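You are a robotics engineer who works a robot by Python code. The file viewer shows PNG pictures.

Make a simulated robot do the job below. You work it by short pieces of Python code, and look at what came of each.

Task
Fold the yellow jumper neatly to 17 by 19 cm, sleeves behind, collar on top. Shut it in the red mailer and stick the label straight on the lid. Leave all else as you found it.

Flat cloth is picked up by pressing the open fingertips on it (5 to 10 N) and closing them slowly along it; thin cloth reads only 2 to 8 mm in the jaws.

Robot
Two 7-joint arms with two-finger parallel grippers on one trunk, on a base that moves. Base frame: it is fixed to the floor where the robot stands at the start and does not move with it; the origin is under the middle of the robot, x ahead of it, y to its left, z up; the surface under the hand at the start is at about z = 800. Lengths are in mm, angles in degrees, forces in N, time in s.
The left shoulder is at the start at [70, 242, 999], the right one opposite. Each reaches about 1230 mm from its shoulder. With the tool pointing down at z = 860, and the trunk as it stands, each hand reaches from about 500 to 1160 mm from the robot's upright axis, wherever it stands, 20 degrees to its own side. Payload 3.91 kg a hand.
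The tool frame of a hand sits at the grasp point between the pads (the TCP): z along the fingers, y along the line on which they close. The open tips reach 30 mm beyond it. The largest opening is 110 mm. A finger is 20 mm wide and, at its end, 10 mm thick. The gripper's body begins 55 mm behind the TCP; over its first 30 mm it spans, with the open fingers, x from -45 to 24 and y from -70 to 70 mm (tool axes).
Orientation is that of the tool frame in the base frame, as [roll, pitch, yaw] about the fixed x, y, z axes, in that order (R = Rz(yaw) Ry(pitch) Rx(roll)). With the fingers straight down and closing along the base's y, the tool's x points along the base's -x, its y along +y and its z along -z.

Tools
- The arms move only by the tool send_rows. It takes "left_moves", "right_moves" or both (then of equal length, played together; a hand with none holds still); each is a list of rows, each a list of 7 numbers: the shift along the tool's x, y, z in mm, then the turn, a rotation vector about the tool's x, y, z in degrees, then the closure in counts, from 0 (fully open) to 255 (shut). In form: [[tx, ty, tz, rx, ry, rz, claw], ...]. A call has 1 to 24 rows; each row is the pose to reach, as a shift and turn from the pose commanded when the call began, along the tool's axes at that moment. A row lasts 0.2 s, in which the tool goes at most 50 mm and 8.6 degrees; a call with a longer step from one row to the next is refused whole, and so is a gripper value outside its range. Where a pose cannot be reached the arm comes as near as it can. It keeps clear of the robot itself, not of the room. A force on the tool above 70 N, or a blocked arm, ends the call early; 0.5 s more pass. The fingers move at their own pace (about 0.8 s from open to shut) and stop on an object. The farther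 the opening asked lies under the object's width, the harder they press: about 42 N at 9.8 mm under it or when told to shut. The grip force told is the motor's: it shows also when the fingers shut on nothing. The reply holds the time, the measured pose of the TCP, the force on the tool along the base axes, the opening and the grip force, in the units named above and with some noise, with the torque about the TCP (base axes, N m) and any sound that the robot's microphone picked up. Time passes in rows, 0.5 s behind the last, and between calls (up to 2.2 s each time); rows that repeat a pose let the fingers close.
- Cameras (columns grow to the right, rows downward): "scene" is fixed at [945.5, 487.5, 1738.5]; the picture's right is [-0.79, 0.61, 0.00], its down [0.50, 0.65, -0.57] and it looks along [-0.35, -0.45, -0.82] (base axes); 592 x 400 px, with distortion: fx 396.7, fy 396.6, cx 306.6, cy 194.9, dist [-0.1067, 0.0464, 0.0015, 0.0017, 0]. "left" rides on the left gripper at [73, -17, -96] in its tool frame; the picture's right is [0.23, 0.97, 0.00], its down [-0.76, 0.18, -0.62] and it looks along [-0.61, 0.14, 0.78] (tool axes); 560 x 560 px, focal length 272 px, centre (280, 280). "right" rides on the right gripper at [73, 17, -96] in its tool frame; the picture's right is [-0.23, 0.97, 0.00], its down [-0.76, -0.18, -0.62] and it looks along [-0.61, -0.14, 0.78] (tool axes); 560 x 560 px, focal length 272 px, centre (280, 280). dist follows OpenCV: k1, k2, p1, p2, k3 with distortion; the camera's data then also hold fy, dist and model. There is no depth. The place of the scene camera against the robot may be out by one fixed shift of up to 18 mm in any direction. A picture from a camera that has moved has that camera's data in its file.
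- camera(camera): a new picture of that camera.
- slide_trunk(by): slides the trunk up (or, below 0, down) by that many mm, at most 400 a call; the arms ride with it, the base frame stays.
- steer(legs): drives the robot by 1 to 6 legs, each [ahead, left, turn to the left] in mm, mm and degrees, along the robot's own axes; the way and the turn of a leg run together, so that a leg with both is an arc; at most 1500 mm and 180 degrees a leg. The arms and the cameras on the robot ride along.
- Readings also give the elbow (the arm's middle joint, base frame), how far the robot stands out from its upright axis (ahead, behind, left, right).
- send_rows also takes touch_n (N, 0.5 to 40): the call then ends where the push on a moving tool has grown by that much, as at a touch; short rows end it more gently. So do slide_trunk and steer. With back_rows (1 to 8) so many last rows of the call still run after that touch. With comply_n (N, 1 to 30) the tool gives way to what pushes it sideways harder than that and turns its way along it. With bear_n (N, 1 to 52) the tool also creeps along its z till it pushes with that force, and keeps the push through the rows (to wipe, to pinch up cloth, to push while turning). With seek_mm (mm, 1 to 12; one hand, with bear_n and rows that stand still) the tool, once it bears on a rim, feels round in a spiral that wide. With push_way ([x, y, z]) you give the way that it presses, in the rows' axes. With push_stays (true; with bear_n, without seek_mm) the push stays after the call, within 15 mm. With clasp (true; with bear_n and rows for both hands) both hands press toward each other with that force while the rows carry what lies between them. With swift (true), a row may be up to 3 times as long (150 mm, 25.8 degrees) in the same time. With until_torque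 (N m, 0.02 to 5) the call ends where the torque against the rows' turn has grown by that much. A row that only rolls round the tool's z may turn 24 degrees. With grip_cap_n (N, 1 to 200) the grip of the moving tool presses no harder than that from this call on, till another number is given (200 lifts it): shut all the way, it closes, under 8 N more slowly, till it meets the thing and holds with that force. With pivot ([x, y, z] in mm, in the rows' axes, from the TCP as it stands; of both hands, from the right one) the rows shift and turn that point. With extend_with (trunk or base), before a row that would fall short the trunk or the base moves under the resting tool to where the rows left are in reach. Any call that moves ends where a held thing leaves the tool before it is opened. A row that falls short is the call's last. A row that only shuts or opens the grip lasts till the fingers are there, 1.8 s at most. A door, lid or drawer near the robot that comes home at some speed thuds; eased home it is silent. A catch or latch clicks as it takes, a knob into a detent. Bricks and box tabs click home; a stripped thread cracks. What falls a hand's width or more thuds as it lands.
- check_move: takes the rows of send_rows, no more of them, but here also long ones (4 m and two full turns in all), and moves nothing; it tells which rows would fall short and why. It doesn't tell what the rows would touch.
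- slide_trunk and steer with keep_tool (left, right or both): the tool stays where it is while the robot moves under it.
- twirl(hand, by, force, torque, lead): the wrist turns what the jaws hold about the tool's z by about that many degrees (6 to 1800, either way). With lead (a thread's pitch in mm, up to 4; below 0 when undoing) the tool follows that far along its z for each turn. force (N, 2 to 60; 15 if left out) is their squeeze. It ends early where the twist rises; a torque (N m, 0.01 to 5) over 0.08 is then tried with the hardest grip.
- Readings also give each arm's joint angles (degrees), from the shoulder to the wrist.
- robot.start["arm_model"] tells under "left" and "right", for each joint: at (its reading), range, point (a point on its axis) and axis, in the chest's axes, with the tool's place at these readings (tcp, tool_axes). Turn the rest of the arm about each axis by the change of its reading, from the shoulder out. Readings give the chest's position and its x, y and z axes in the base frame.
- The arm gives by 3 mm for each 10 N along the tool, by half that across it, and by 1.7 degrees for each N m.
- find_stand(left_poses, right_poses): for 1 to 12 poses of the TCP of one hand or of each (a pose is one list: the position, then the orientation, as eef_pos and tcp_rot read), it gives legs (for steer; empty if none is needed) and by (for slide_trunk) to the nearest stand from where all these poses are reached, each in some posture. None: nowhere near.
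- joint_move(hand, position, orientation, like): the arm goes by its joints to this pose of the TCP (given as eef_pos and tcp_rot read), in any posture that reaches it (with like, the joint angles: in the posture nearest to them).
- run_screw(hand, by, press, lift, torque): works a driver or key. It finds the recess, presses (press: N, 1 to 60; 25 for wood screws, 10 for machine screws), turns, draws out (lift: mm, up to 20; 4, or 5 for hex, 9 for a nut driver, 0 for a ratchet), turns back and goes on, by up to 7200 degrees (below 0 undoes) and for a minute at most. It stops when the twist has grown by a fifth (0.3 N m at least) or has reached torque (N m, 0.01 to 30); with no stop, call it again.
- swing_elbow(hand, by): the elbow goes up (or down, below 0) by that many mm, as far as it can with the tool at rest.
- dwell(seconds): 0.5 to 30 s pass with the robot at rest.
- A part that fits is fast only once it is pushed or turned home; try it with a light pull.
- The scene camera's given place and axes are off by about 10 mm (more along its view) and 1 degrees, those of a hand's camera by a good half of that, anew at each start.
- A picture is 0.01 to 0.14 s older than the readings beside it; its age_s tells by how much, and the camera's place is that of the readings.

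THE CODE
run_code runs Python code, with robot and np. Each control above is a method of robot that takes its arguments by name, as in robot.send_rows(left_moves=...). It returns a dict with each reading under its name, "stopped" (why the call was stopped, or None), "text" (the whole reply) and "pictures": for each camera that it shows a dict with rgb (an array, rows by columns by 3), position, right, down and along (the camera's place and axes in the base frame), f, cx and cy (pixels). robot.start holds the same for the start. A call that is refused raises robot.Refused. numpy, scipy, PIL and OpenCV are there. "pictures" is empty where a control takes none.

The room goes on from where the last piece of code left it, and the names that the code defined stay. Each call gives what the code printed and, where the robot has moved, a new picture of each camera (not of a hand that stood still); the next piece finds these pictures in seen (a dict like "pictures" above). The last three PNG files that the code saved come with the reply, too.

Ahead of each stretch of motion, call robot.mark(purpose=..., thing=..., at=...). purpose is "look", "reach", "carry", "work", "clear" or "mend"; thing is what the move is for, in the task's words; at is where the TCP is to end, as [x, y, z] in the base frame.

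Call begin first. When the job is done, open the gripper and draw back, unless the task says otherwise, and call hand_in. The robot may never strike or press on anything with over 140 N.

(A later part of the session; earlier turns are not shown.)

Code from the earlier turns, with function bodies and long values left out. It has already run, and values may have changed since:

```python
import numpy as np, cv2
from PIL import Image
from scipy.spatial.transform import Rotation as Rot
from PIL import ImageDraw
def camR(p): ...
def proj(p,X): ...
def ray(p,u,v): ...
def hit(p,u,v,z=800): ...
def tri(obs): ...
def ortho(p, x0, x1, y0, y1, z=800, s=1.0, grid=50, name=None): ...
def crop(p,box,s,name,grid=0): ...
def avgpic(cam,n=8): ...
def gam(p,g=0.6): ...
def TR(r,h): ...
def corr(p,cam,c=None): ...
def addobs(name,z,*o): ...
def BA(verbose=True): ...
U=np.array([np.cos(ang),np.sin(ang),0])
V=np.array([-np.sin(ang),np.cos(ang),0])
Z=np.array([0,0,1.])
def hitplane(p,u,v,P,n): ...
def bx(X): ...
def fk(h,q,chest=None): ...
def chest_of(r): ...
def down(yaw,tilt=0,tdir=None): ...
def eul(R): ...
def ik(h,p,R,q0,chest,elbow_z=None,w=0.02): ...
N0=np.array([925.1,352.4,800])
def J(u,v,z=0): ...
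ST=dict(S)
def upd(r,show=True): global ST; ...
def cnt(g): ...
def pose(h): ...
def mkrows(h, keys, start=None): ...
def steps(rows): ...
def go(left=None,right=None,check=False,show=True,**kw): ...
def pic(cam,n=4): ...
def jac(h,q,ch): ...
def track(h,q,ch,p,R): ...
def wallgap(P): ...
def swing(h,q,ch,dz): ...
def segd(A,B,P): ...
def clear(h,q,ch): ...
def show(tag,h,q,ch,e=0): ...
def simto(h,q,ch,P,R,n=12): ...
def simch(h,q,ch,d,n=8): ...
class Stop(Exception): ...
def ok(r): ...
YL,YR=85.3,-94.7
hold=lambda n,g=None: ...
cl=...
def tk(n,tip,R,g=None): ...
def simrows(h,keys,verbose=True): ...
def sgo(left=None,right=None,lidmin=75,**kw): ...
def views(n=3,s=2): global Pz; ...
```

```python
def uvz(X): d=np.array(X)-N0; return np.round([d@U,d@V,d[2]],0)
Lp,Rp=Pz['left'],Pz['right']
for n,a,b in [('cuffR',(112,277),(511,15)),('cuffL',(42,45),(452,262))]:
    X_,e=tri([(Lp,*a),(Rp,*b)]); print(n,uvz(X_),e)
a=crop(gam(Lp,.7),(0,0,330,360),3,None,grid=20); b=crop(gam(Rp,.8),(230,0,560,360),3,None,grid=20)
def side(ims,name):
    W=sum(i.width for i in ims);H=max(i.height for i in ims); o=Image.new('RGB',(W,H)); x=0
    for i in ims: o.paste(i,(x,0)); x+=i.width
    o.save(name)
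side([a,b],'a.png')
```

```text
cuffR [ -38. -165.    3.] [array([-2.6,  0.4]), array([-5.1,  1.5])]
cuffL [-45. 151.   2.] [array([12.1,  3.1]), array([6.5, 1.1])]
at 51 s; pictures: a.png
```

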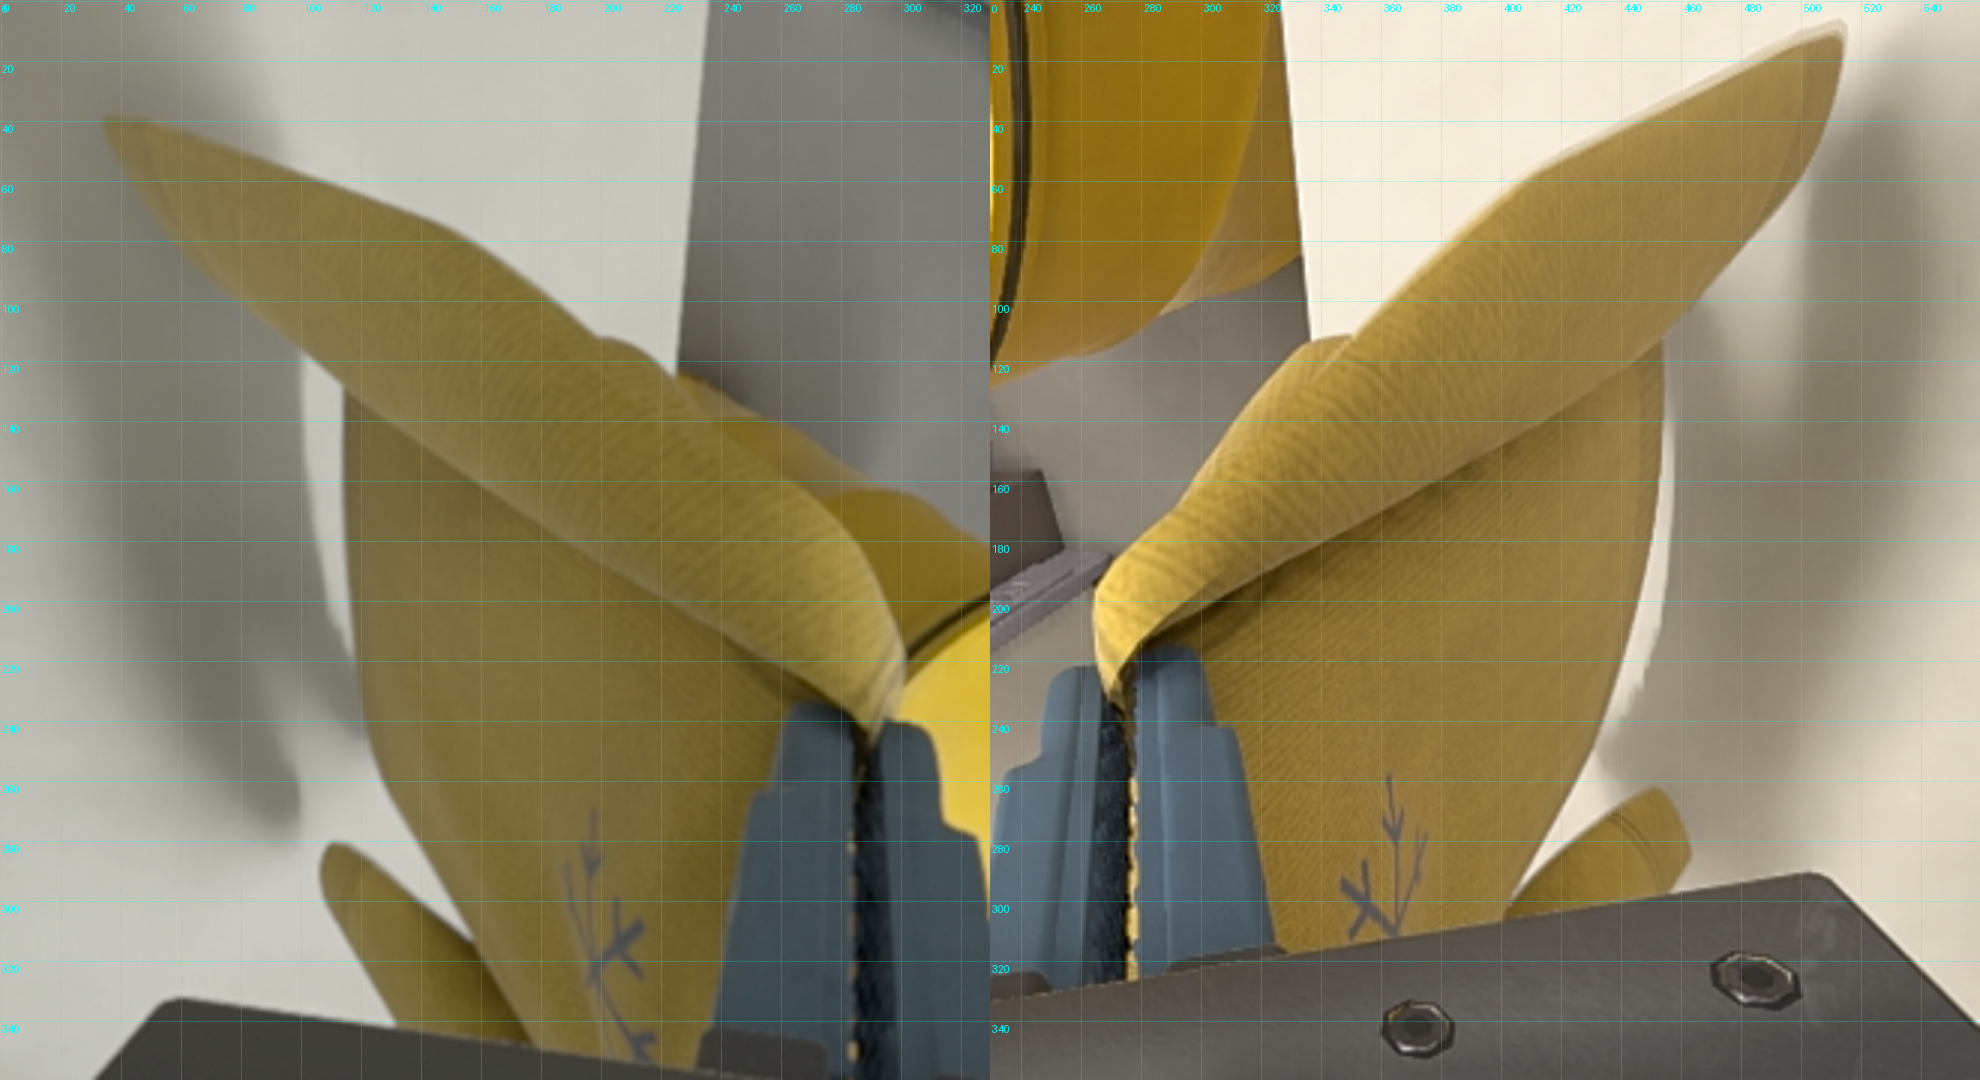

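```python
def lay(sg,Y):
    return [tk(4,J(40,114*sg,382),down(Y,40,U)),tk(7,J(22,114*sg,345),down(Y,40,U)),tk(14,J(-135,114*sg,190),down(Y,42,U)),tk(21,J(-275,114*sg,48),down(Y,47,U)),tk(24,J(-305,114*sg,16),down(Y,48,U))]
robot.mark(purpose='carry',thing='yellow jumper',at=list(J(-327,114,36)))
sgo(left=lay(1,YL),right=lay(-1,YR))
views()
```

```text
sim left steps (np.float64(36.5), np.float64(0.9)) q [-10, 35, -18, 124, 5, -58, -57] elb [31, 754, 921] wall 124 lid 488 zelb 918 err 0.3
sim right steps (np.float64(36.5), np.float64(0.9)) q [17, 19, -62, 115, -21, -88, -23] elb [244, -175, 875] wall 574 lid 159 zelb 874 err 0.3
t 56.5 stopped: None
  left [607.6, 491.7, 836.5] [132.1, 0.0, 85.4] F [0.5, -0.1, -0.8] gap 3.5 42.0 q [-9, 35, -19, 123, 5, -57, -57] elb [32.0, 752.0, 918.0]
  right [589.9, 263.7, 835.2] [-131.9, 0.0, -94.5] F [0.5, 0.8, -0.1] gap 4.2 10.1 q [17, 19, -62, 114, -21, -86, -23] elb [239.0, -175.0, 875.0]
   left joints allow a turn about the tool's z of: [200.0, -100.0] | right joints allow a turn about the tool's z of: [110.0, -230.0] | robot x, y, heading: [2.0, 208.8, -0.0] | stops so far: 2
at 57 s; pictures: scene, right, left
```

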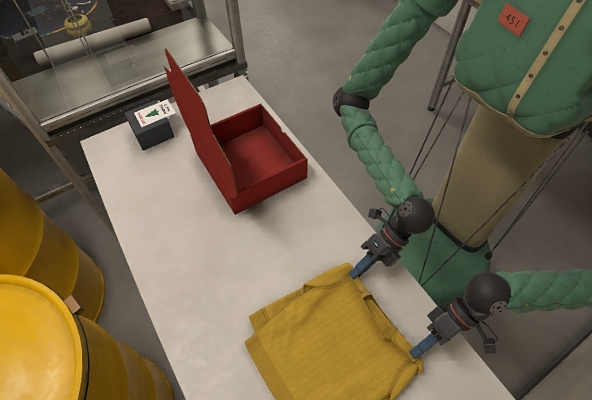

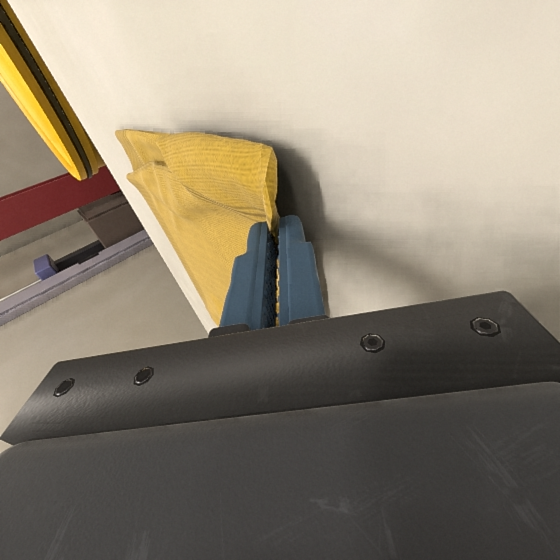

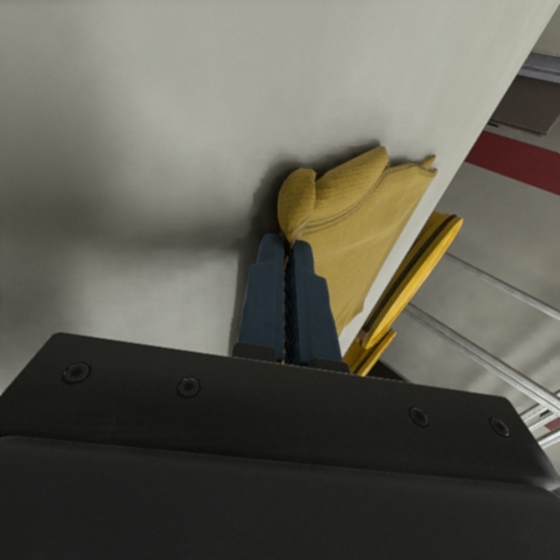

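```python
s=pic('scene',8)
crop(s,(230,240,460,400),7,'a.png')
def orthoJ(p,u0,u1,v0,v1,z=804,s=2.5,grid=50,name=None):
    # jumper frame: up = +u (away from the robot), left = +v
    H=int((u1-u0)*s);W=int((v1-v0)*s)
    us=u1-(np.arange(H)+.5)/s; vs=v1-(np.arange(W)+.5)/s
    A,B=np.meshgrid(us,vs,indexing='ij')
    Pw=N0+A.reshape(-1,1)*U+B.reshape(-1,1)*V+(z-800)*Z
    uv=proj(p,Pw).astype(np.float32)
    im=Image.fromarray(cv2.remap(p['rgb'],uv[:,0].reshape(H,W),uv[:,1].reshape(H,W),cv2.INTER_CUBIC))
    if grid:
        d=ImageDraw.Draw(im,'RGBA')
        for x in np.arange(np.ceil(u0/grid)*grid,u1+1,grid):
            d.line([(0,(u1-x)*s),(W,(u1-x)*s)],fill=(0,255,255,80)); d.text((2,(u1-x)*s),str(int(x)),fill=(0,0,255,255))
        for y in np.arange(np.ceil(v0/grid)*grid,v1+1,grid):
            d.line([((v1-y)*s,0),((v1-y)*s,H)],fill=(0,255,255,80)); d.text(((v1-y)*s+2,2),str(int(y)),fill=(0,0,255,255))
    if name: im.save(name)
    return im
orthoJ(s,-420,100,-280,280,name='b.png')
```

```text
at 57 s; pictures: a.png, b.png
```

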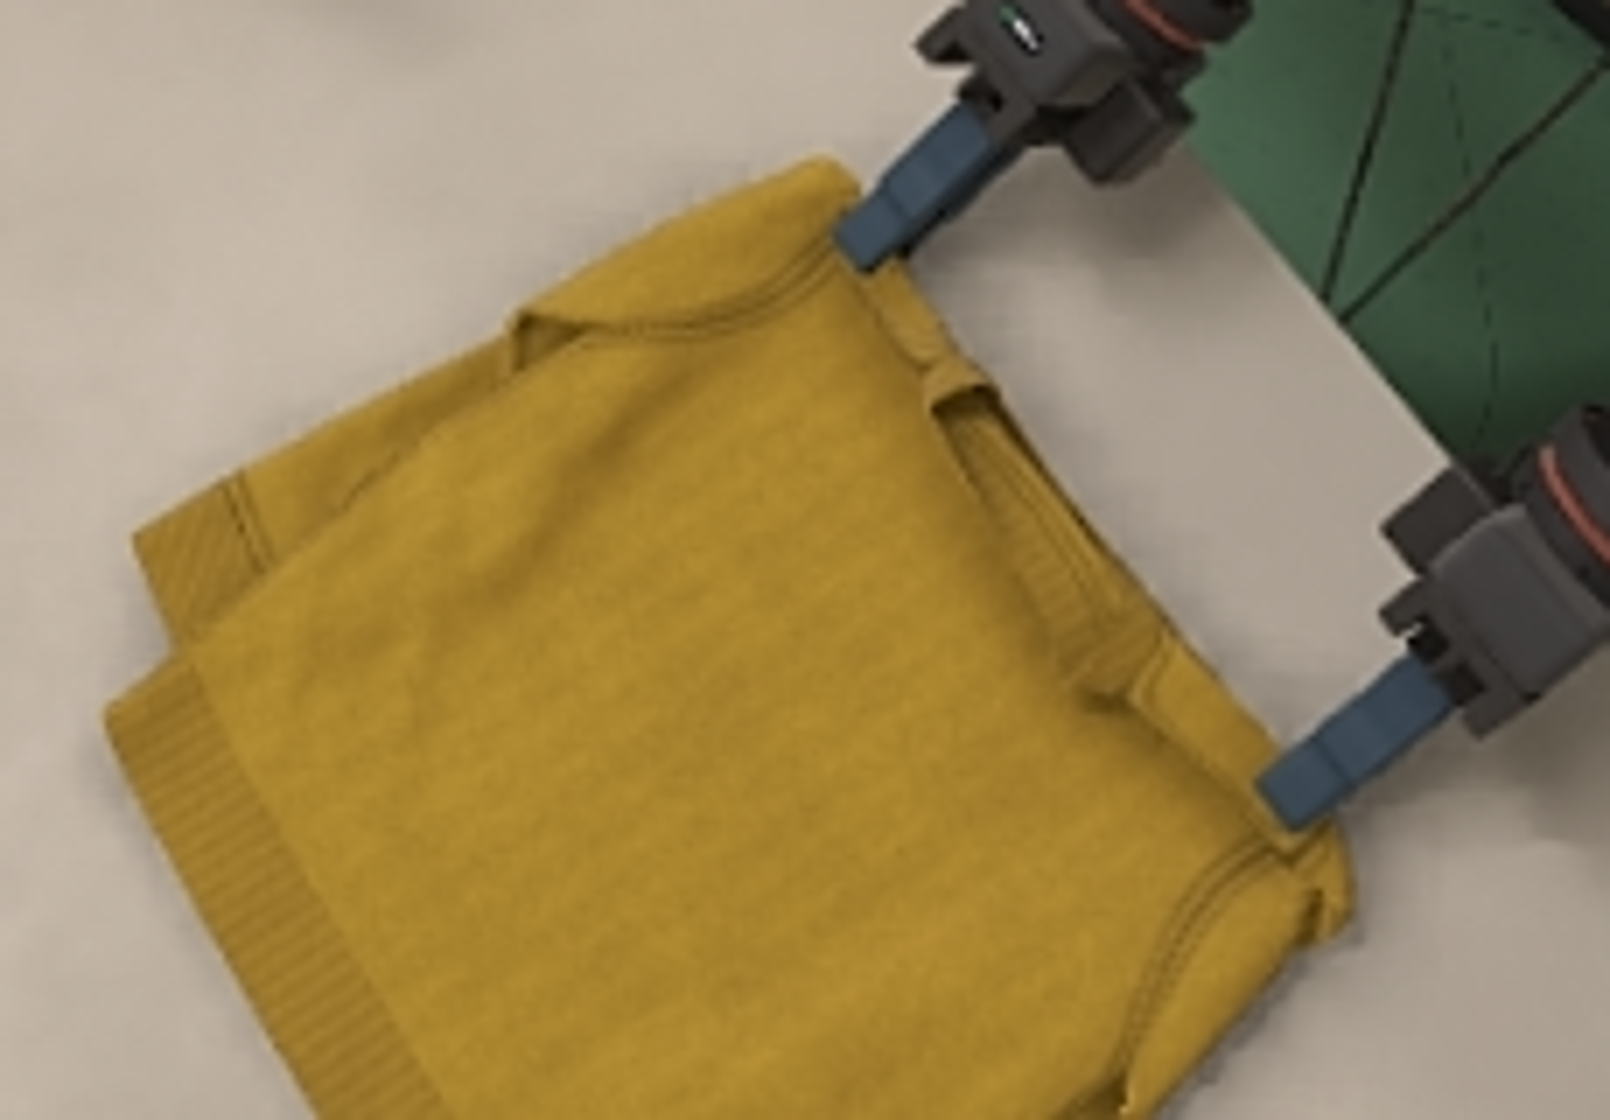

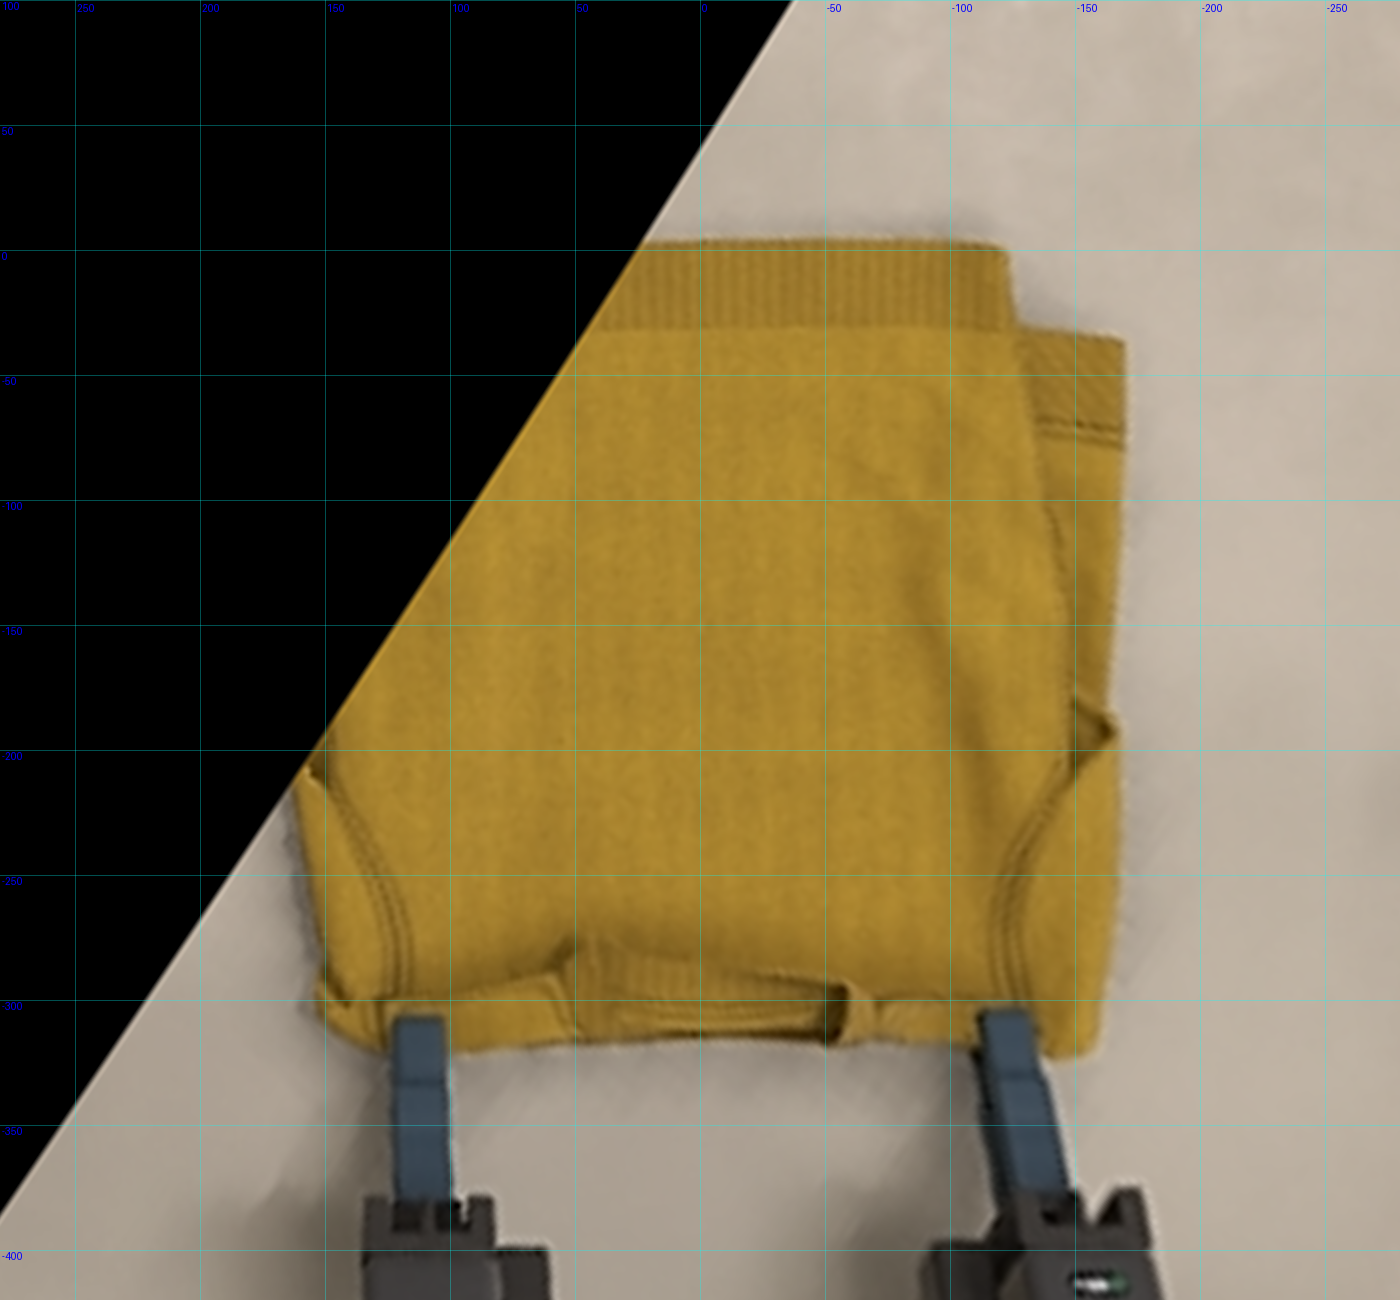

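```python
robot.mark(purpose='clear',thing='yellow jumper',at=list(J(-350,114,130)))
def rel(sg,Y): return [tk(2,J(-307,114*sg,19),down(Y,48,U),16),tk(4,J(-322,114*sg,30),down(Y,47,U),30),tk(10,J(-335,120*sg,110),down(Y,35,U),40)]
sgo(left=rel(1,YL),right=rel(-1,YR))
views(); s=pic('scene',8)
crop(s,(230,240,460,400),7,'a.png'); orthoJ(s,-420,100,-280,280,name='b.png')
```

```text
sim left steps (np.float64(19.3), np.float64(3.0)) q [-2, 40, -17, 132, 21, -81, -57] elb [88, 793, 947] wall 86 lid 526 zelb 919 err 0.2
Traceback (most recent call last):
  File "code26", line 4, in <module>
    sgo(left=rel(1,YL),right=rel(-1,YR))
    ~~~^^^^^^^^^^^^^^^^^^^^^^^^^^^^^^^^^
  File "code21", line 15, in sgo
    if w<105 or l<lidmin or e>6: raise Stop('sim refuses')
                                 ^^^^^^^^^^^^^^^^^^^^^^^^^
Stop: sim refuses
at 57 s; pictures: none, as the robot has not moved
```

```python
ch=chest_of(ST); q=np.array(ST['left_joint angles'])
for dz in (0,-50,-80):
    q2=swing('left',q,ch,dz); show('sw',"left",q2,ch)
    for tag,P,R in [('r1',J(-335,114,48),down(YL,47,U)),('r2',J(-320,120,130),down(YL,35,U)),('grip',J(-290,145,45),down(175)),('over',J(-290,85,110),down(175)),('put',J(-290,20,50),down(175,40,V))]:
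        q2,e,m=simto('left',q2,ch,P,R); show('   '+tag,'left',q2,ch,e)
```

```text
sw left [-9, 35, -19, 123, 5, -57, -57] {'wall': 131, 'lid': 525, 'elb': [32, 753, 918]} 0
   r1 left [-9, 35, -18, 124, 7, -59, -57] {'wall': 125, 'lid': 528, 'elb': [34, 759, 922]} 0.0
   r2 left [1, 38, -18, 128, 21, -80, -59] {'wall': 96, 'lid': 527, 'elb': [115, 781, 939]} 0.1
   grip left [8, 11, -2, 108, 13, -115, 1] {'wall': 312, 'lid': 541, 'elb': [184, 558, 850]} 4.9
   over left [17, 28, -22, 113, 35, -115, 28] {'wall': 171, 'lid': 484, 'elb': [241, 695, 916]} 0.3
   put left [58, 34, -92, 104, 44, -115, 67] {'wall': 118, 'lid': 311, 'elb': [463, 730, 1121]} 0.3
sw left [-13, 22, -9, 123, 7, -59, -73] {'wall': 233, 'lid': 525, 'elb': [-4, 654, 871]} 0
   r1 left [-12, 23, -9, 124, 8, -61, -73] {'wall': 227, 'lid': 528, 'elb': [-2, 660, 873]} 0.0
   r2 left [-2, 25, -9, 128, 17, -85, -73] {'wall': 199, 'lid': 527, 'elb': [87, 680, 877]} 0.1
   grip left [10, -6, 12, 108, -9, -115, -20] {'wall': 312, 'lid': 541, 'elb': [200, 403, 846]} 8.1
   over left [16, -23, 20, 113, -32, -115, -36] {'wall': 363, 'lid': 476, 'elb': [240, 256, 896]} 24.3
   put left [4, -20, -3, 104, -62, -100, -18] {'wall': 560, 'lid': 311, 'elb': [144, 265, 868]} 0.0
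sw left [-14, 8, 0, 123, 9, -61, -90] {'wall': 346, 'lid': 525, 'elb': [-21, 534, 841]} 0
   r1 left [-13, 9, 0, 124, 9, -63, -90] {'wall': 343, 'lid': 528, 'elb': [-18, 538, 841]} 0.0
   r2 left [-3, 11, 0, 128, 11, -89, -88] {'wall': 325, 'lid': 527, 'elb': [76, 556, 837]} 0.1
   grip left [13, -15, 20, 108, -20, -114, -31] {'wall': 312, 'lid': 528, 'elb': [218, 329, 864]} 0.2
   over left [16, -23, 20, 113, -32, -115, -36] {'wall': 363, 'lid': 476, 'elb': [240, 256, 896]} 24.3
   put left [4, -20, -3, 104, -62, -100, -18] {'wall': 560, 'lid': 311, 'elb': [144, 265, 868]} 0.0
at 57 s; pictures: none, as the robot has not moved
```

```python
robot.mark(purpose='clear',thing='yellow jumper',at=list(J(-340,114,150)))
ok(upd(robot.swing_elbow(hand='left',by=-45)))
def rel(sg,Y): return [tk(2,J(-307,114*sg,19),down(Y,48,U),16),tk(4,J(-322,114*sg,30),down(Y,47,U),30),tk(10,J(-315,125*sg,115),down(Y,28,U),40)]
sgo(left=rel(1,YL),right=rel(-1,YR))
views(); s=pic('scene',8)
crop(s,(230,240,460,400),7,'a.png'); orthoJ(s,-420,100,-280,280,name='b.png')
```

```text
t 57.9 stopped: None
  left [607.7, 491.5, 837.7] [132.1, 0.0, 85.4] F [0.5, -0.4, -0.7] gap 3.5 42.4 q [-12, 23, -10, 123, 7, -59, -72] elb [-2.0, 663.0, 874.0]
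  right [589.7, 263.3, 835.6] [-131.9, 0.0, -94.5] F [0.1, 0.6, 0.3] gap 4.2 10.4 q [17, 19, -62, 114, -21, -86, -23] elb [240.0, -174.0, 875.0]
   robot x, y, heading: [2.0, 208.9, -0.0] | stops so far: 2
sim left steps (np.float64(22.3), np.float64(4.9)) q [1, 27, -9, 129, 22, -95, -71] elb [110, 697, 888] wall 180 lid 525 zelb 875 err 0.2
sim right steps (np.float64(22.2), np.float64(4.9)) q [21, 14, -51, 121, 2, -108, -33] elb [283, -129, 881] wall 574 lid 314 zelb 872 err 0.2
t 60.4 stopped: None
  left [607.8, 504.5, 940.7] [152.0, 0.2, 85.5] F [-0.3, 0.6, -0.7] gap 38.5 0.0 q [0, 27, -9, 129, 21, -94, -70] elb [106.1, 697.0, 886.0]
  right [587.5, 256.2, 941.4] [-152.1, -0.3, -94.5] F [0.3, 0.2, -0.2] gap 38.5 0.0 q [21, 14, -51, 122, 1, -108, -33] elb [283.0, -129.0, 880.0]
   left joints allow a turn about the tool's z of: [140.0, -90.0] | right joints allow a turn about the tool's z of: [80.0, -230.0] | robot x, y, heading: [1.9, 208.8, -0.0] | stops so far: 2
at 60 s; pictures: scene, right, left, a.png, b.png
```

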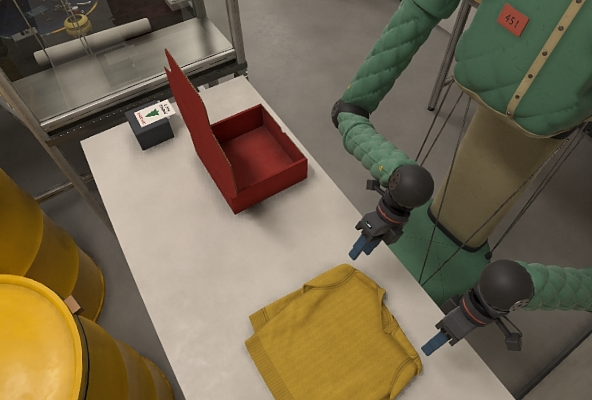

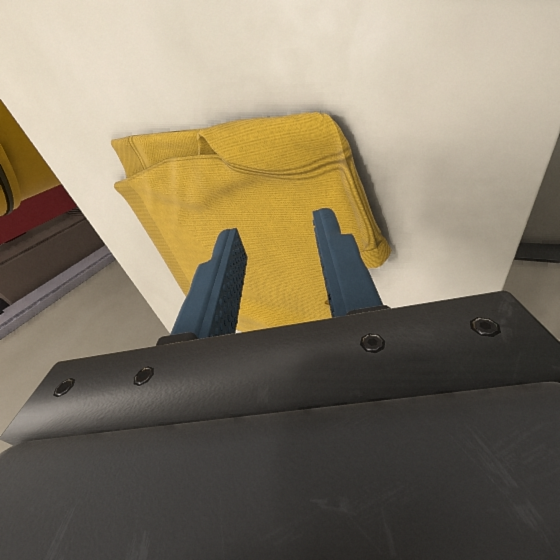

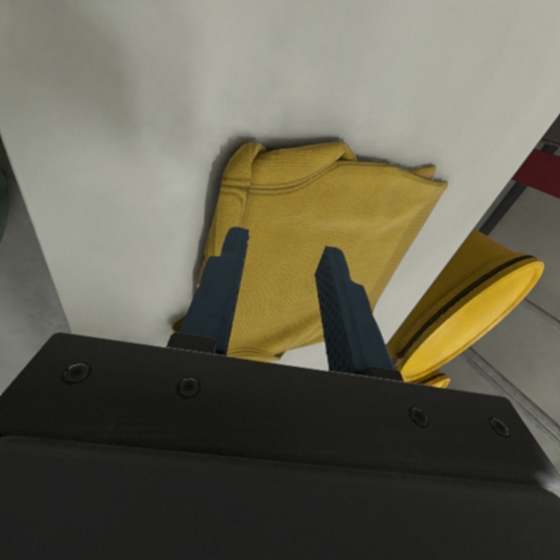

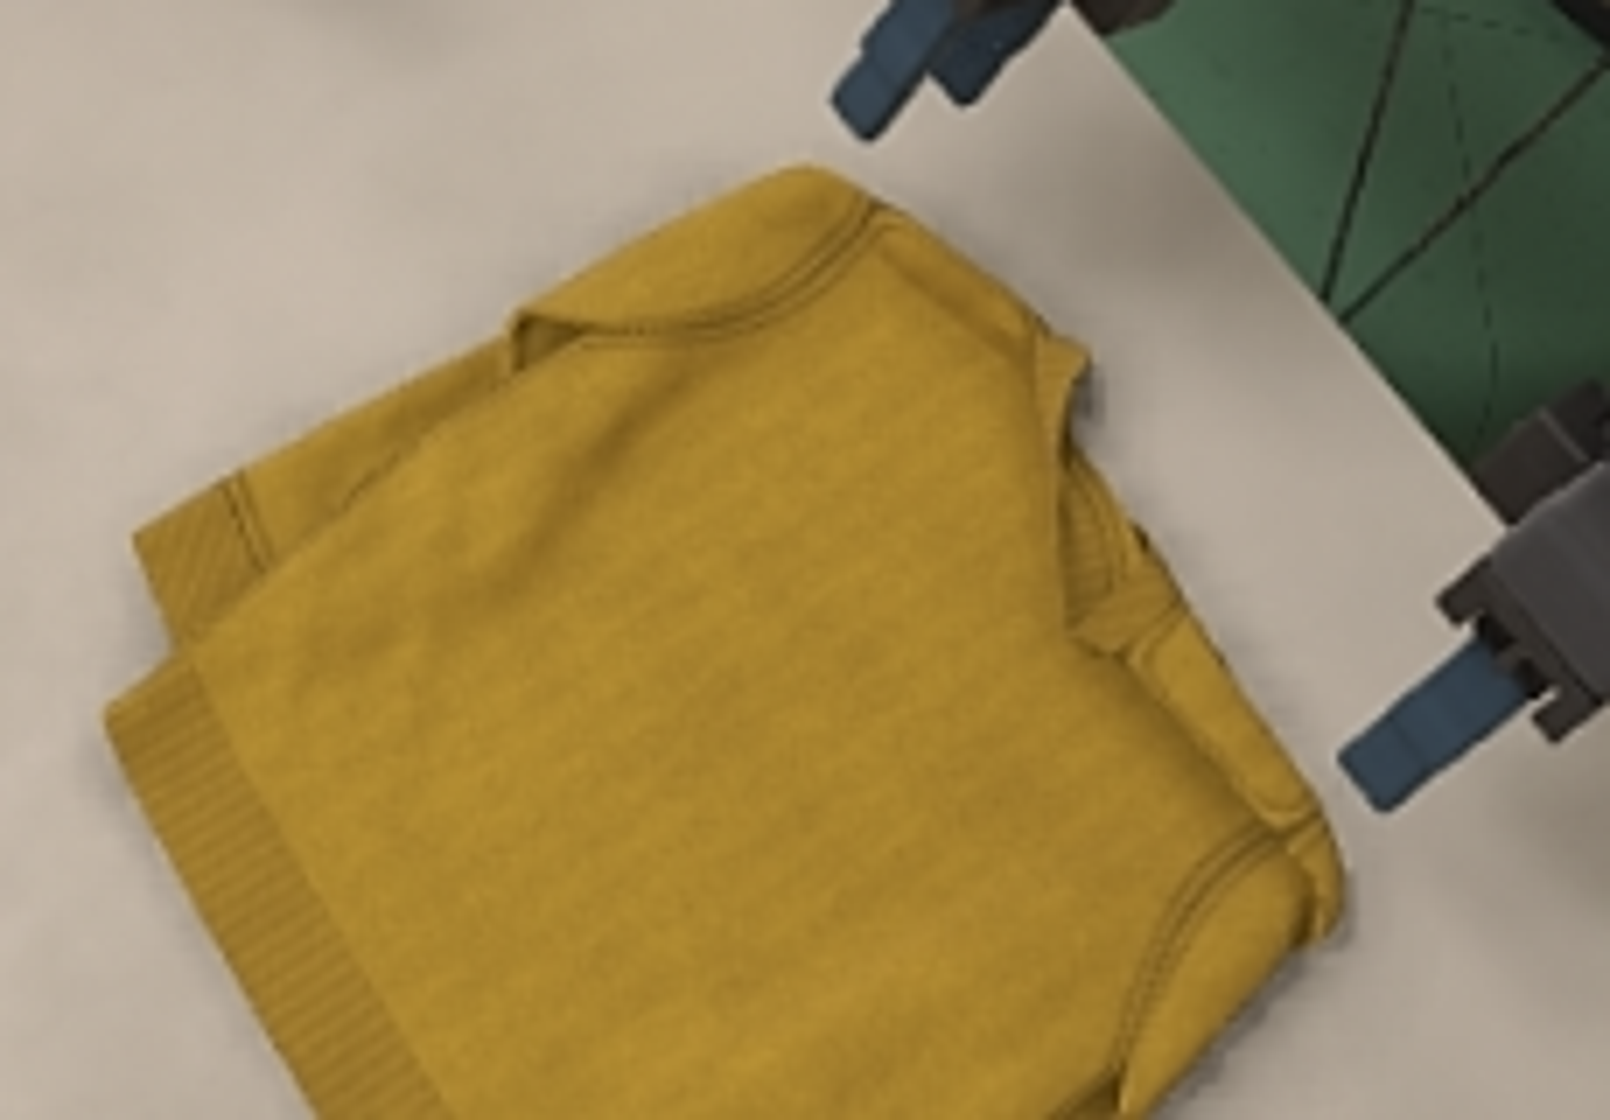

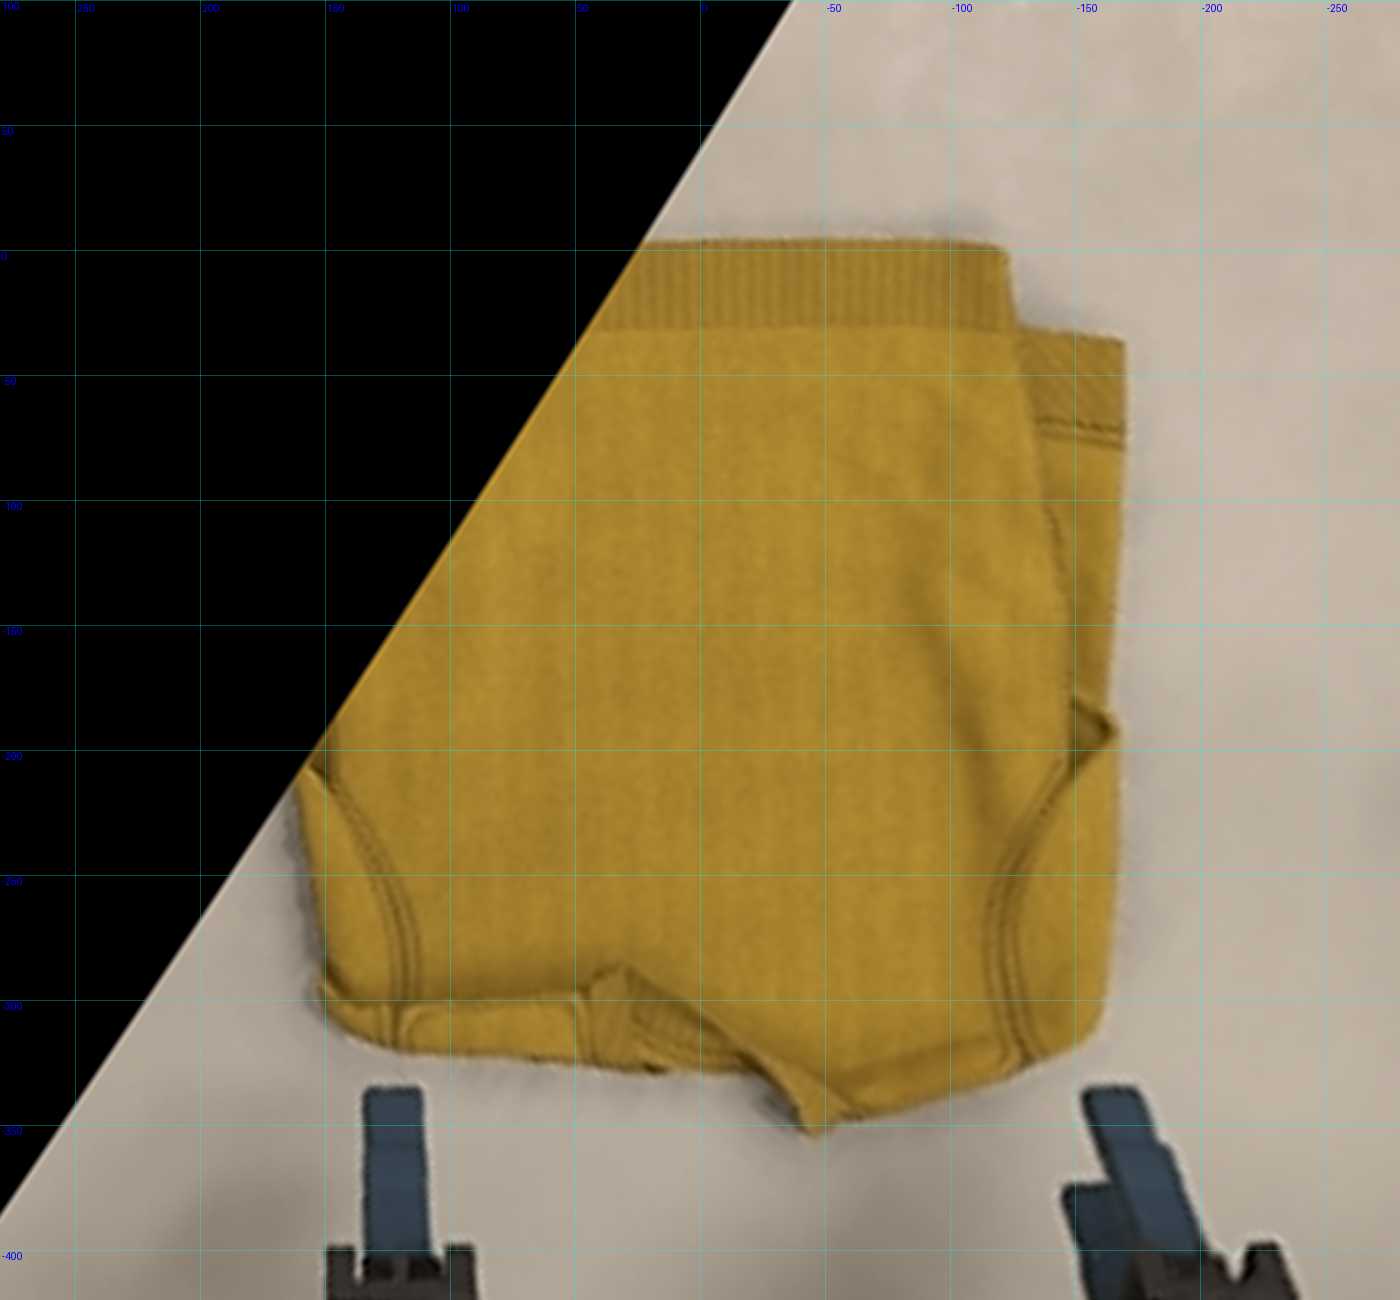

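```python
a=crop(gam(Pz['left'],.8),(150,110,470,370),4,'a.png',grid=20); b=crop(Pz['right'],(90,90,410,340),4,'b.png',grid=20)
side([orthoJ(Pz['left'],-400,60,-30,230,s=2.5),orthoJ(Pz['right'],-400,60,-230,30,s=2.5)],'c.png')
```

```text
at 60 s; pictures: a.png, b.png, c.png
```

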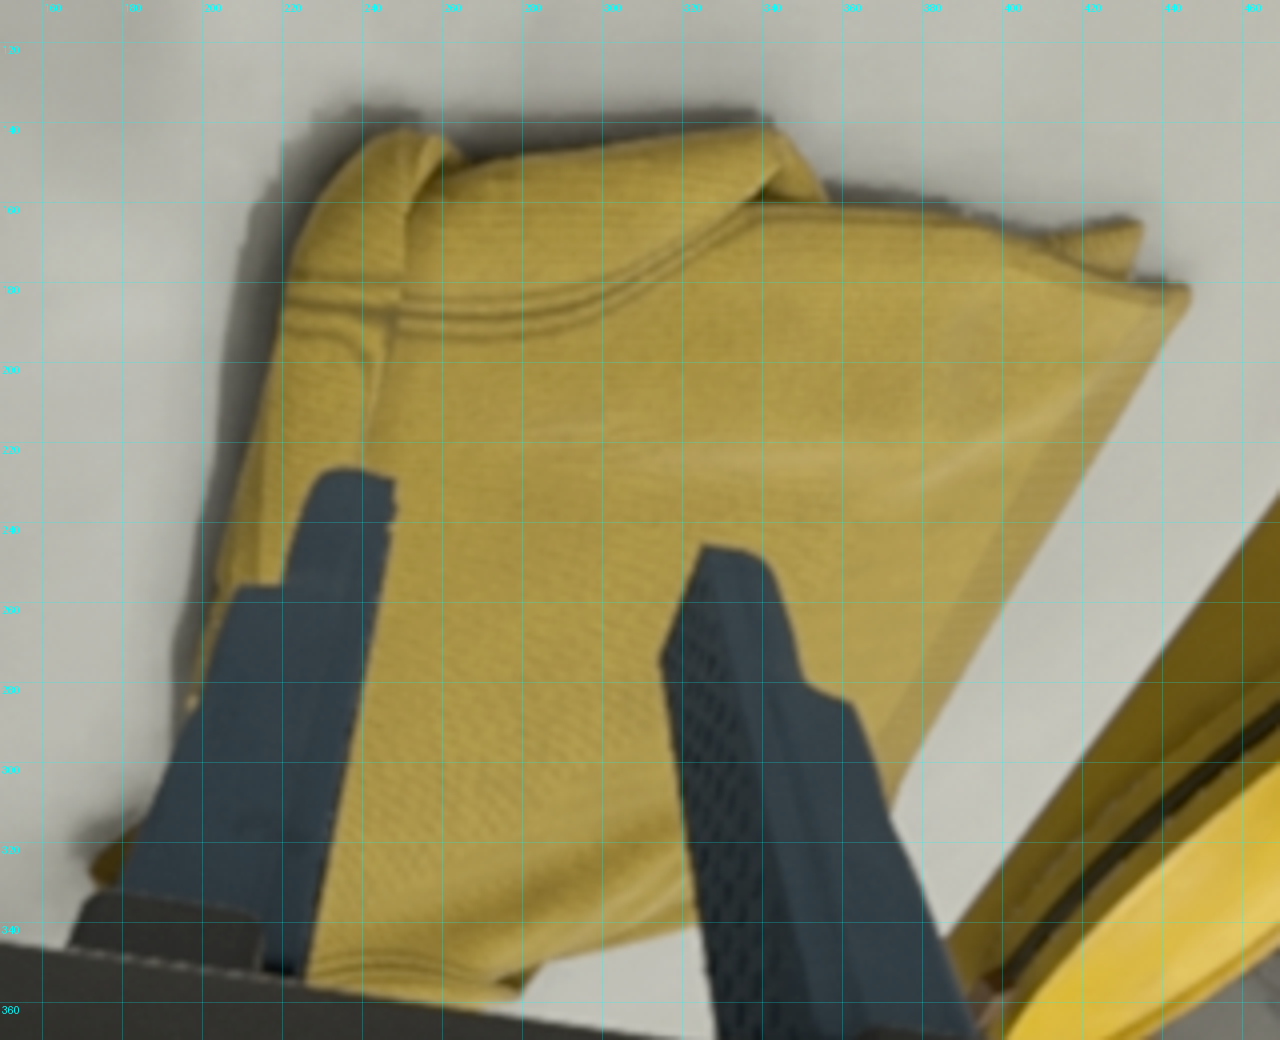

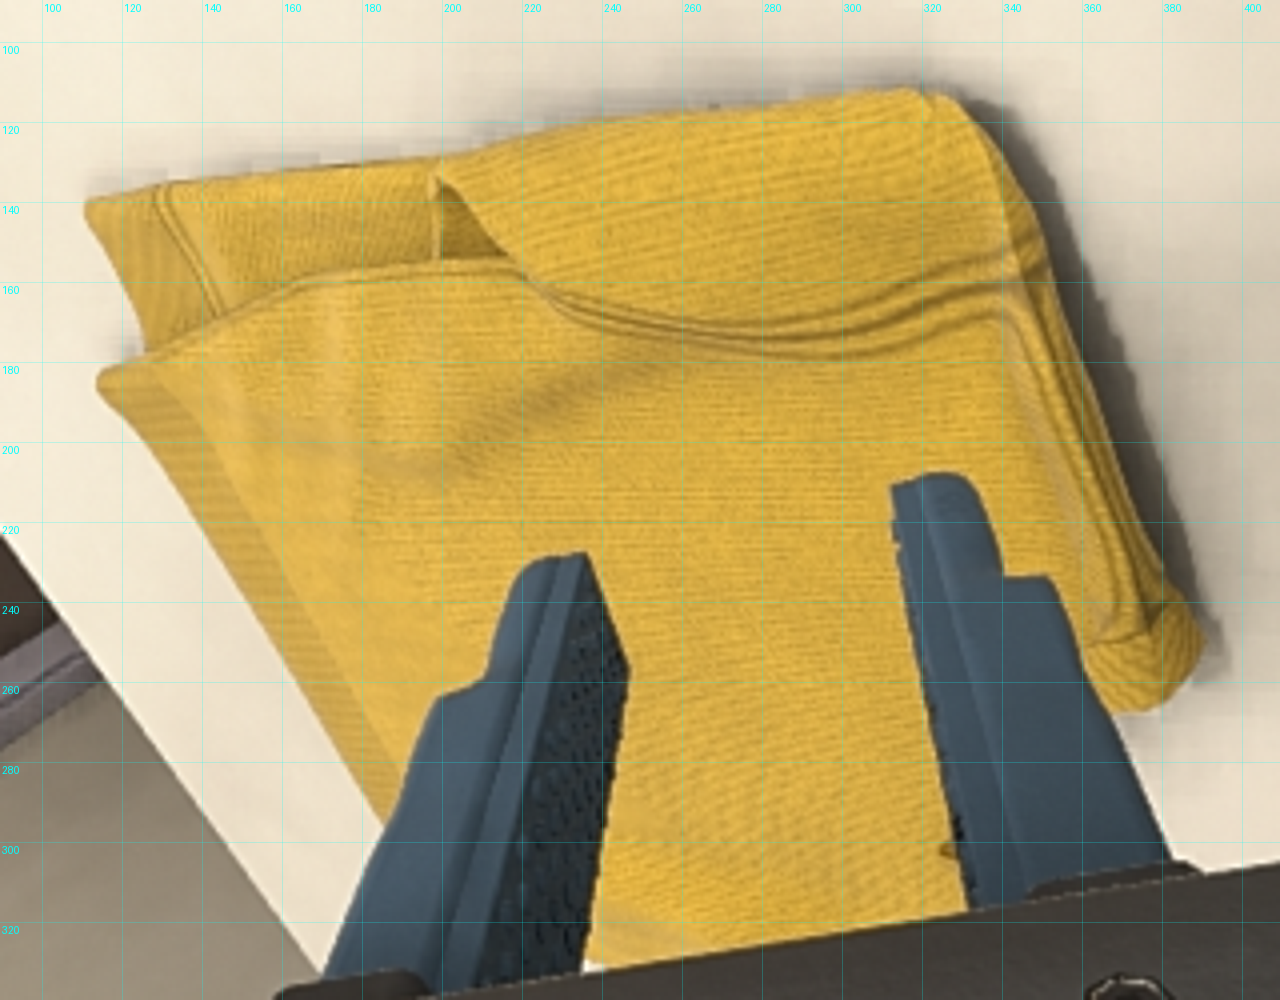

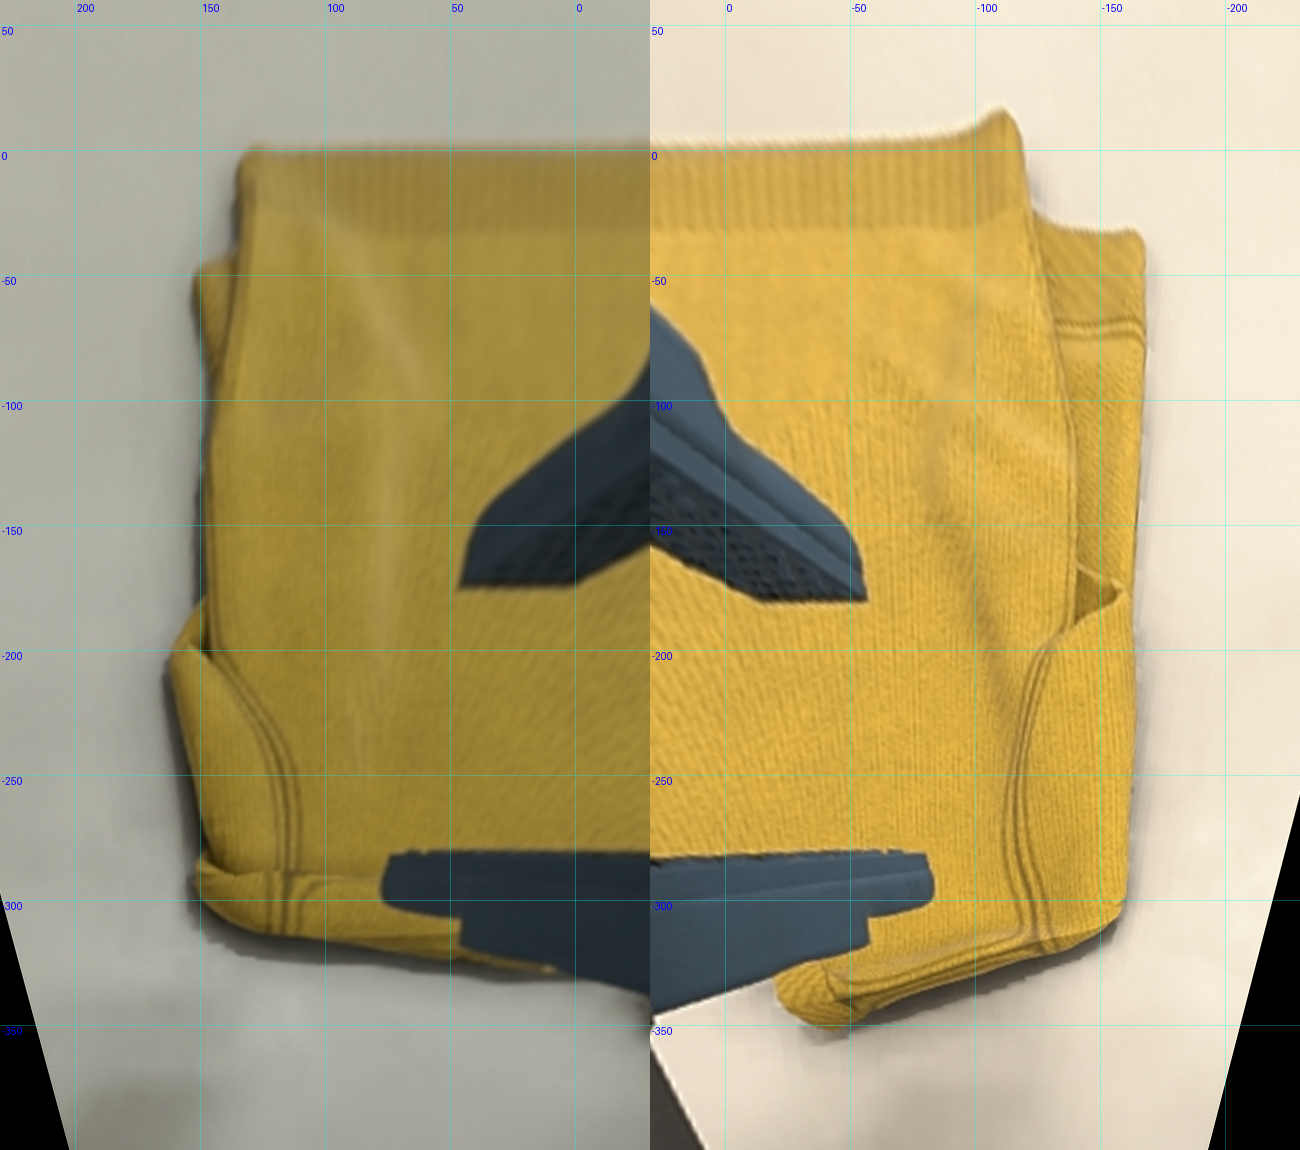

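```python
Lp,Rp=Pz['left'],Pz['right']
def sp(x,y,box=(230,240),k=7): return (box[0]+x/k-.5,box[1]+y/k-.5)
for n,o in dict(lipseam=[(Lp,248,187),(s,*sp(1283,835))],lipfold=[(Lp,221,184),(s,*sp(1320,818))],pitL=[(Lp,338,160.5),(s,*sp(1118,1082))],lipcorner=[(Lp,258,144),(s,*sp(1322,938))],
    pitR=[(Rp,221,159),(s,*sp(592,333))],capR=[(Rp,198,133),(s,*sp(516,318))],cuffR=[(Rp,110.5,140),(s,*sp(131,538))],hemR=[(Rp,113.5,185),(s,*sp(103,712))],shR=[(Rp,343,161),(s,*sp(872,205))]).items():
    X_,e=tri(o); print(n,uvz(X_),e)
```

```text
lipseam [-298.  122.   21.] [array([-0.6,  1.2]), array([0.1, 0.5])]
lipfold [-316.  122.   12.] [array([ 0.9, -1.8]), array([-0.1, -0.7])]
pitL [-210.  149.   14.] [array([ 0.4, -0.8]), array([-0.1, -0.3])]
lipcorner [-291.  153.   12.] [array([-0.2,  0.5]), array([0.1, 0.2])]
pitR [-207. -140.   20.] [array([-1.2, -1.2]), array([0.5, 0.3])]
capR [-188. -162.   16.] [array([-0., -0.]), array([0., 0.])]
cuffR [ -36. -168.    4.] [array([-0.5, -0.4]), array([0.2, 0.2])]
hemR [  -0. -119.   12.] [array([-1. , -0.8]), array([0.5, 0.4])]
shR [-319. -128.   17.] [array([-0.2, -0.3]), array([0.1, 0. ])]
at 60 s; pictures: none, as the robot has not moved
```

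```python
YV=175.3
robot.mark(purpose='work',thing='yellow jumper',at=list(J(-350,92,50)))
kl=[tk(7,J(-275,98,70),down(140,14,U),45),tk(12,J(-272,92,20),down(YV,8,U),45),tk(14,J(-282,92,13),down(YV,8,U)),tk(20,J(-338,92,13),down(YV,8,U)),tk(24,J(-352,92,55),down(YV,12,U))]
kr=[tk(14,J(-275,-150,85),down(YV,12,U),44),(24,None,None,None)]
sgo(left=kl,right=kr)
views(); s=pic('scene',8)
crop(s,(230,240,460,400),7,'a.png'); orthoJ(s,-420,100,-280,280,name='b.png')
```

```text
sim left steps (np.float64(14.9), np.float64(9.5)) q [-1, -4, 5, 125, -2, -112, -11] elb [99, 418, 830] wall 208 lid 487 zelb 829 err 0.2
sim right steps (np.float64(6.8), np.float64(10.2)) q [8, -10, -22, 113, -13, -114, 21] elb [183, 81, 851] wall 582 lid 266 zelb 846 err 0.3
Traceback (most recent call last):
  File "code31", line 6, in <module>
    sgo(left=kl,right=kr)
    ~~~^^^^^^^^^^^^^^^^^^
  File "code21", line 16, in sgo
    return ok(go(left=left,right=right,**kw))
              ~~^^^^^^^^^^^^^^^^^^^^^^^^^^^^
  File "code9", line 36, in go
    r=robot.send_rows(**a,**kw); GAP.update(g); return upd(r,show)
Refused: row 1 steps farther than a row can; nothing moved
at 60 s; pictures: scene
```

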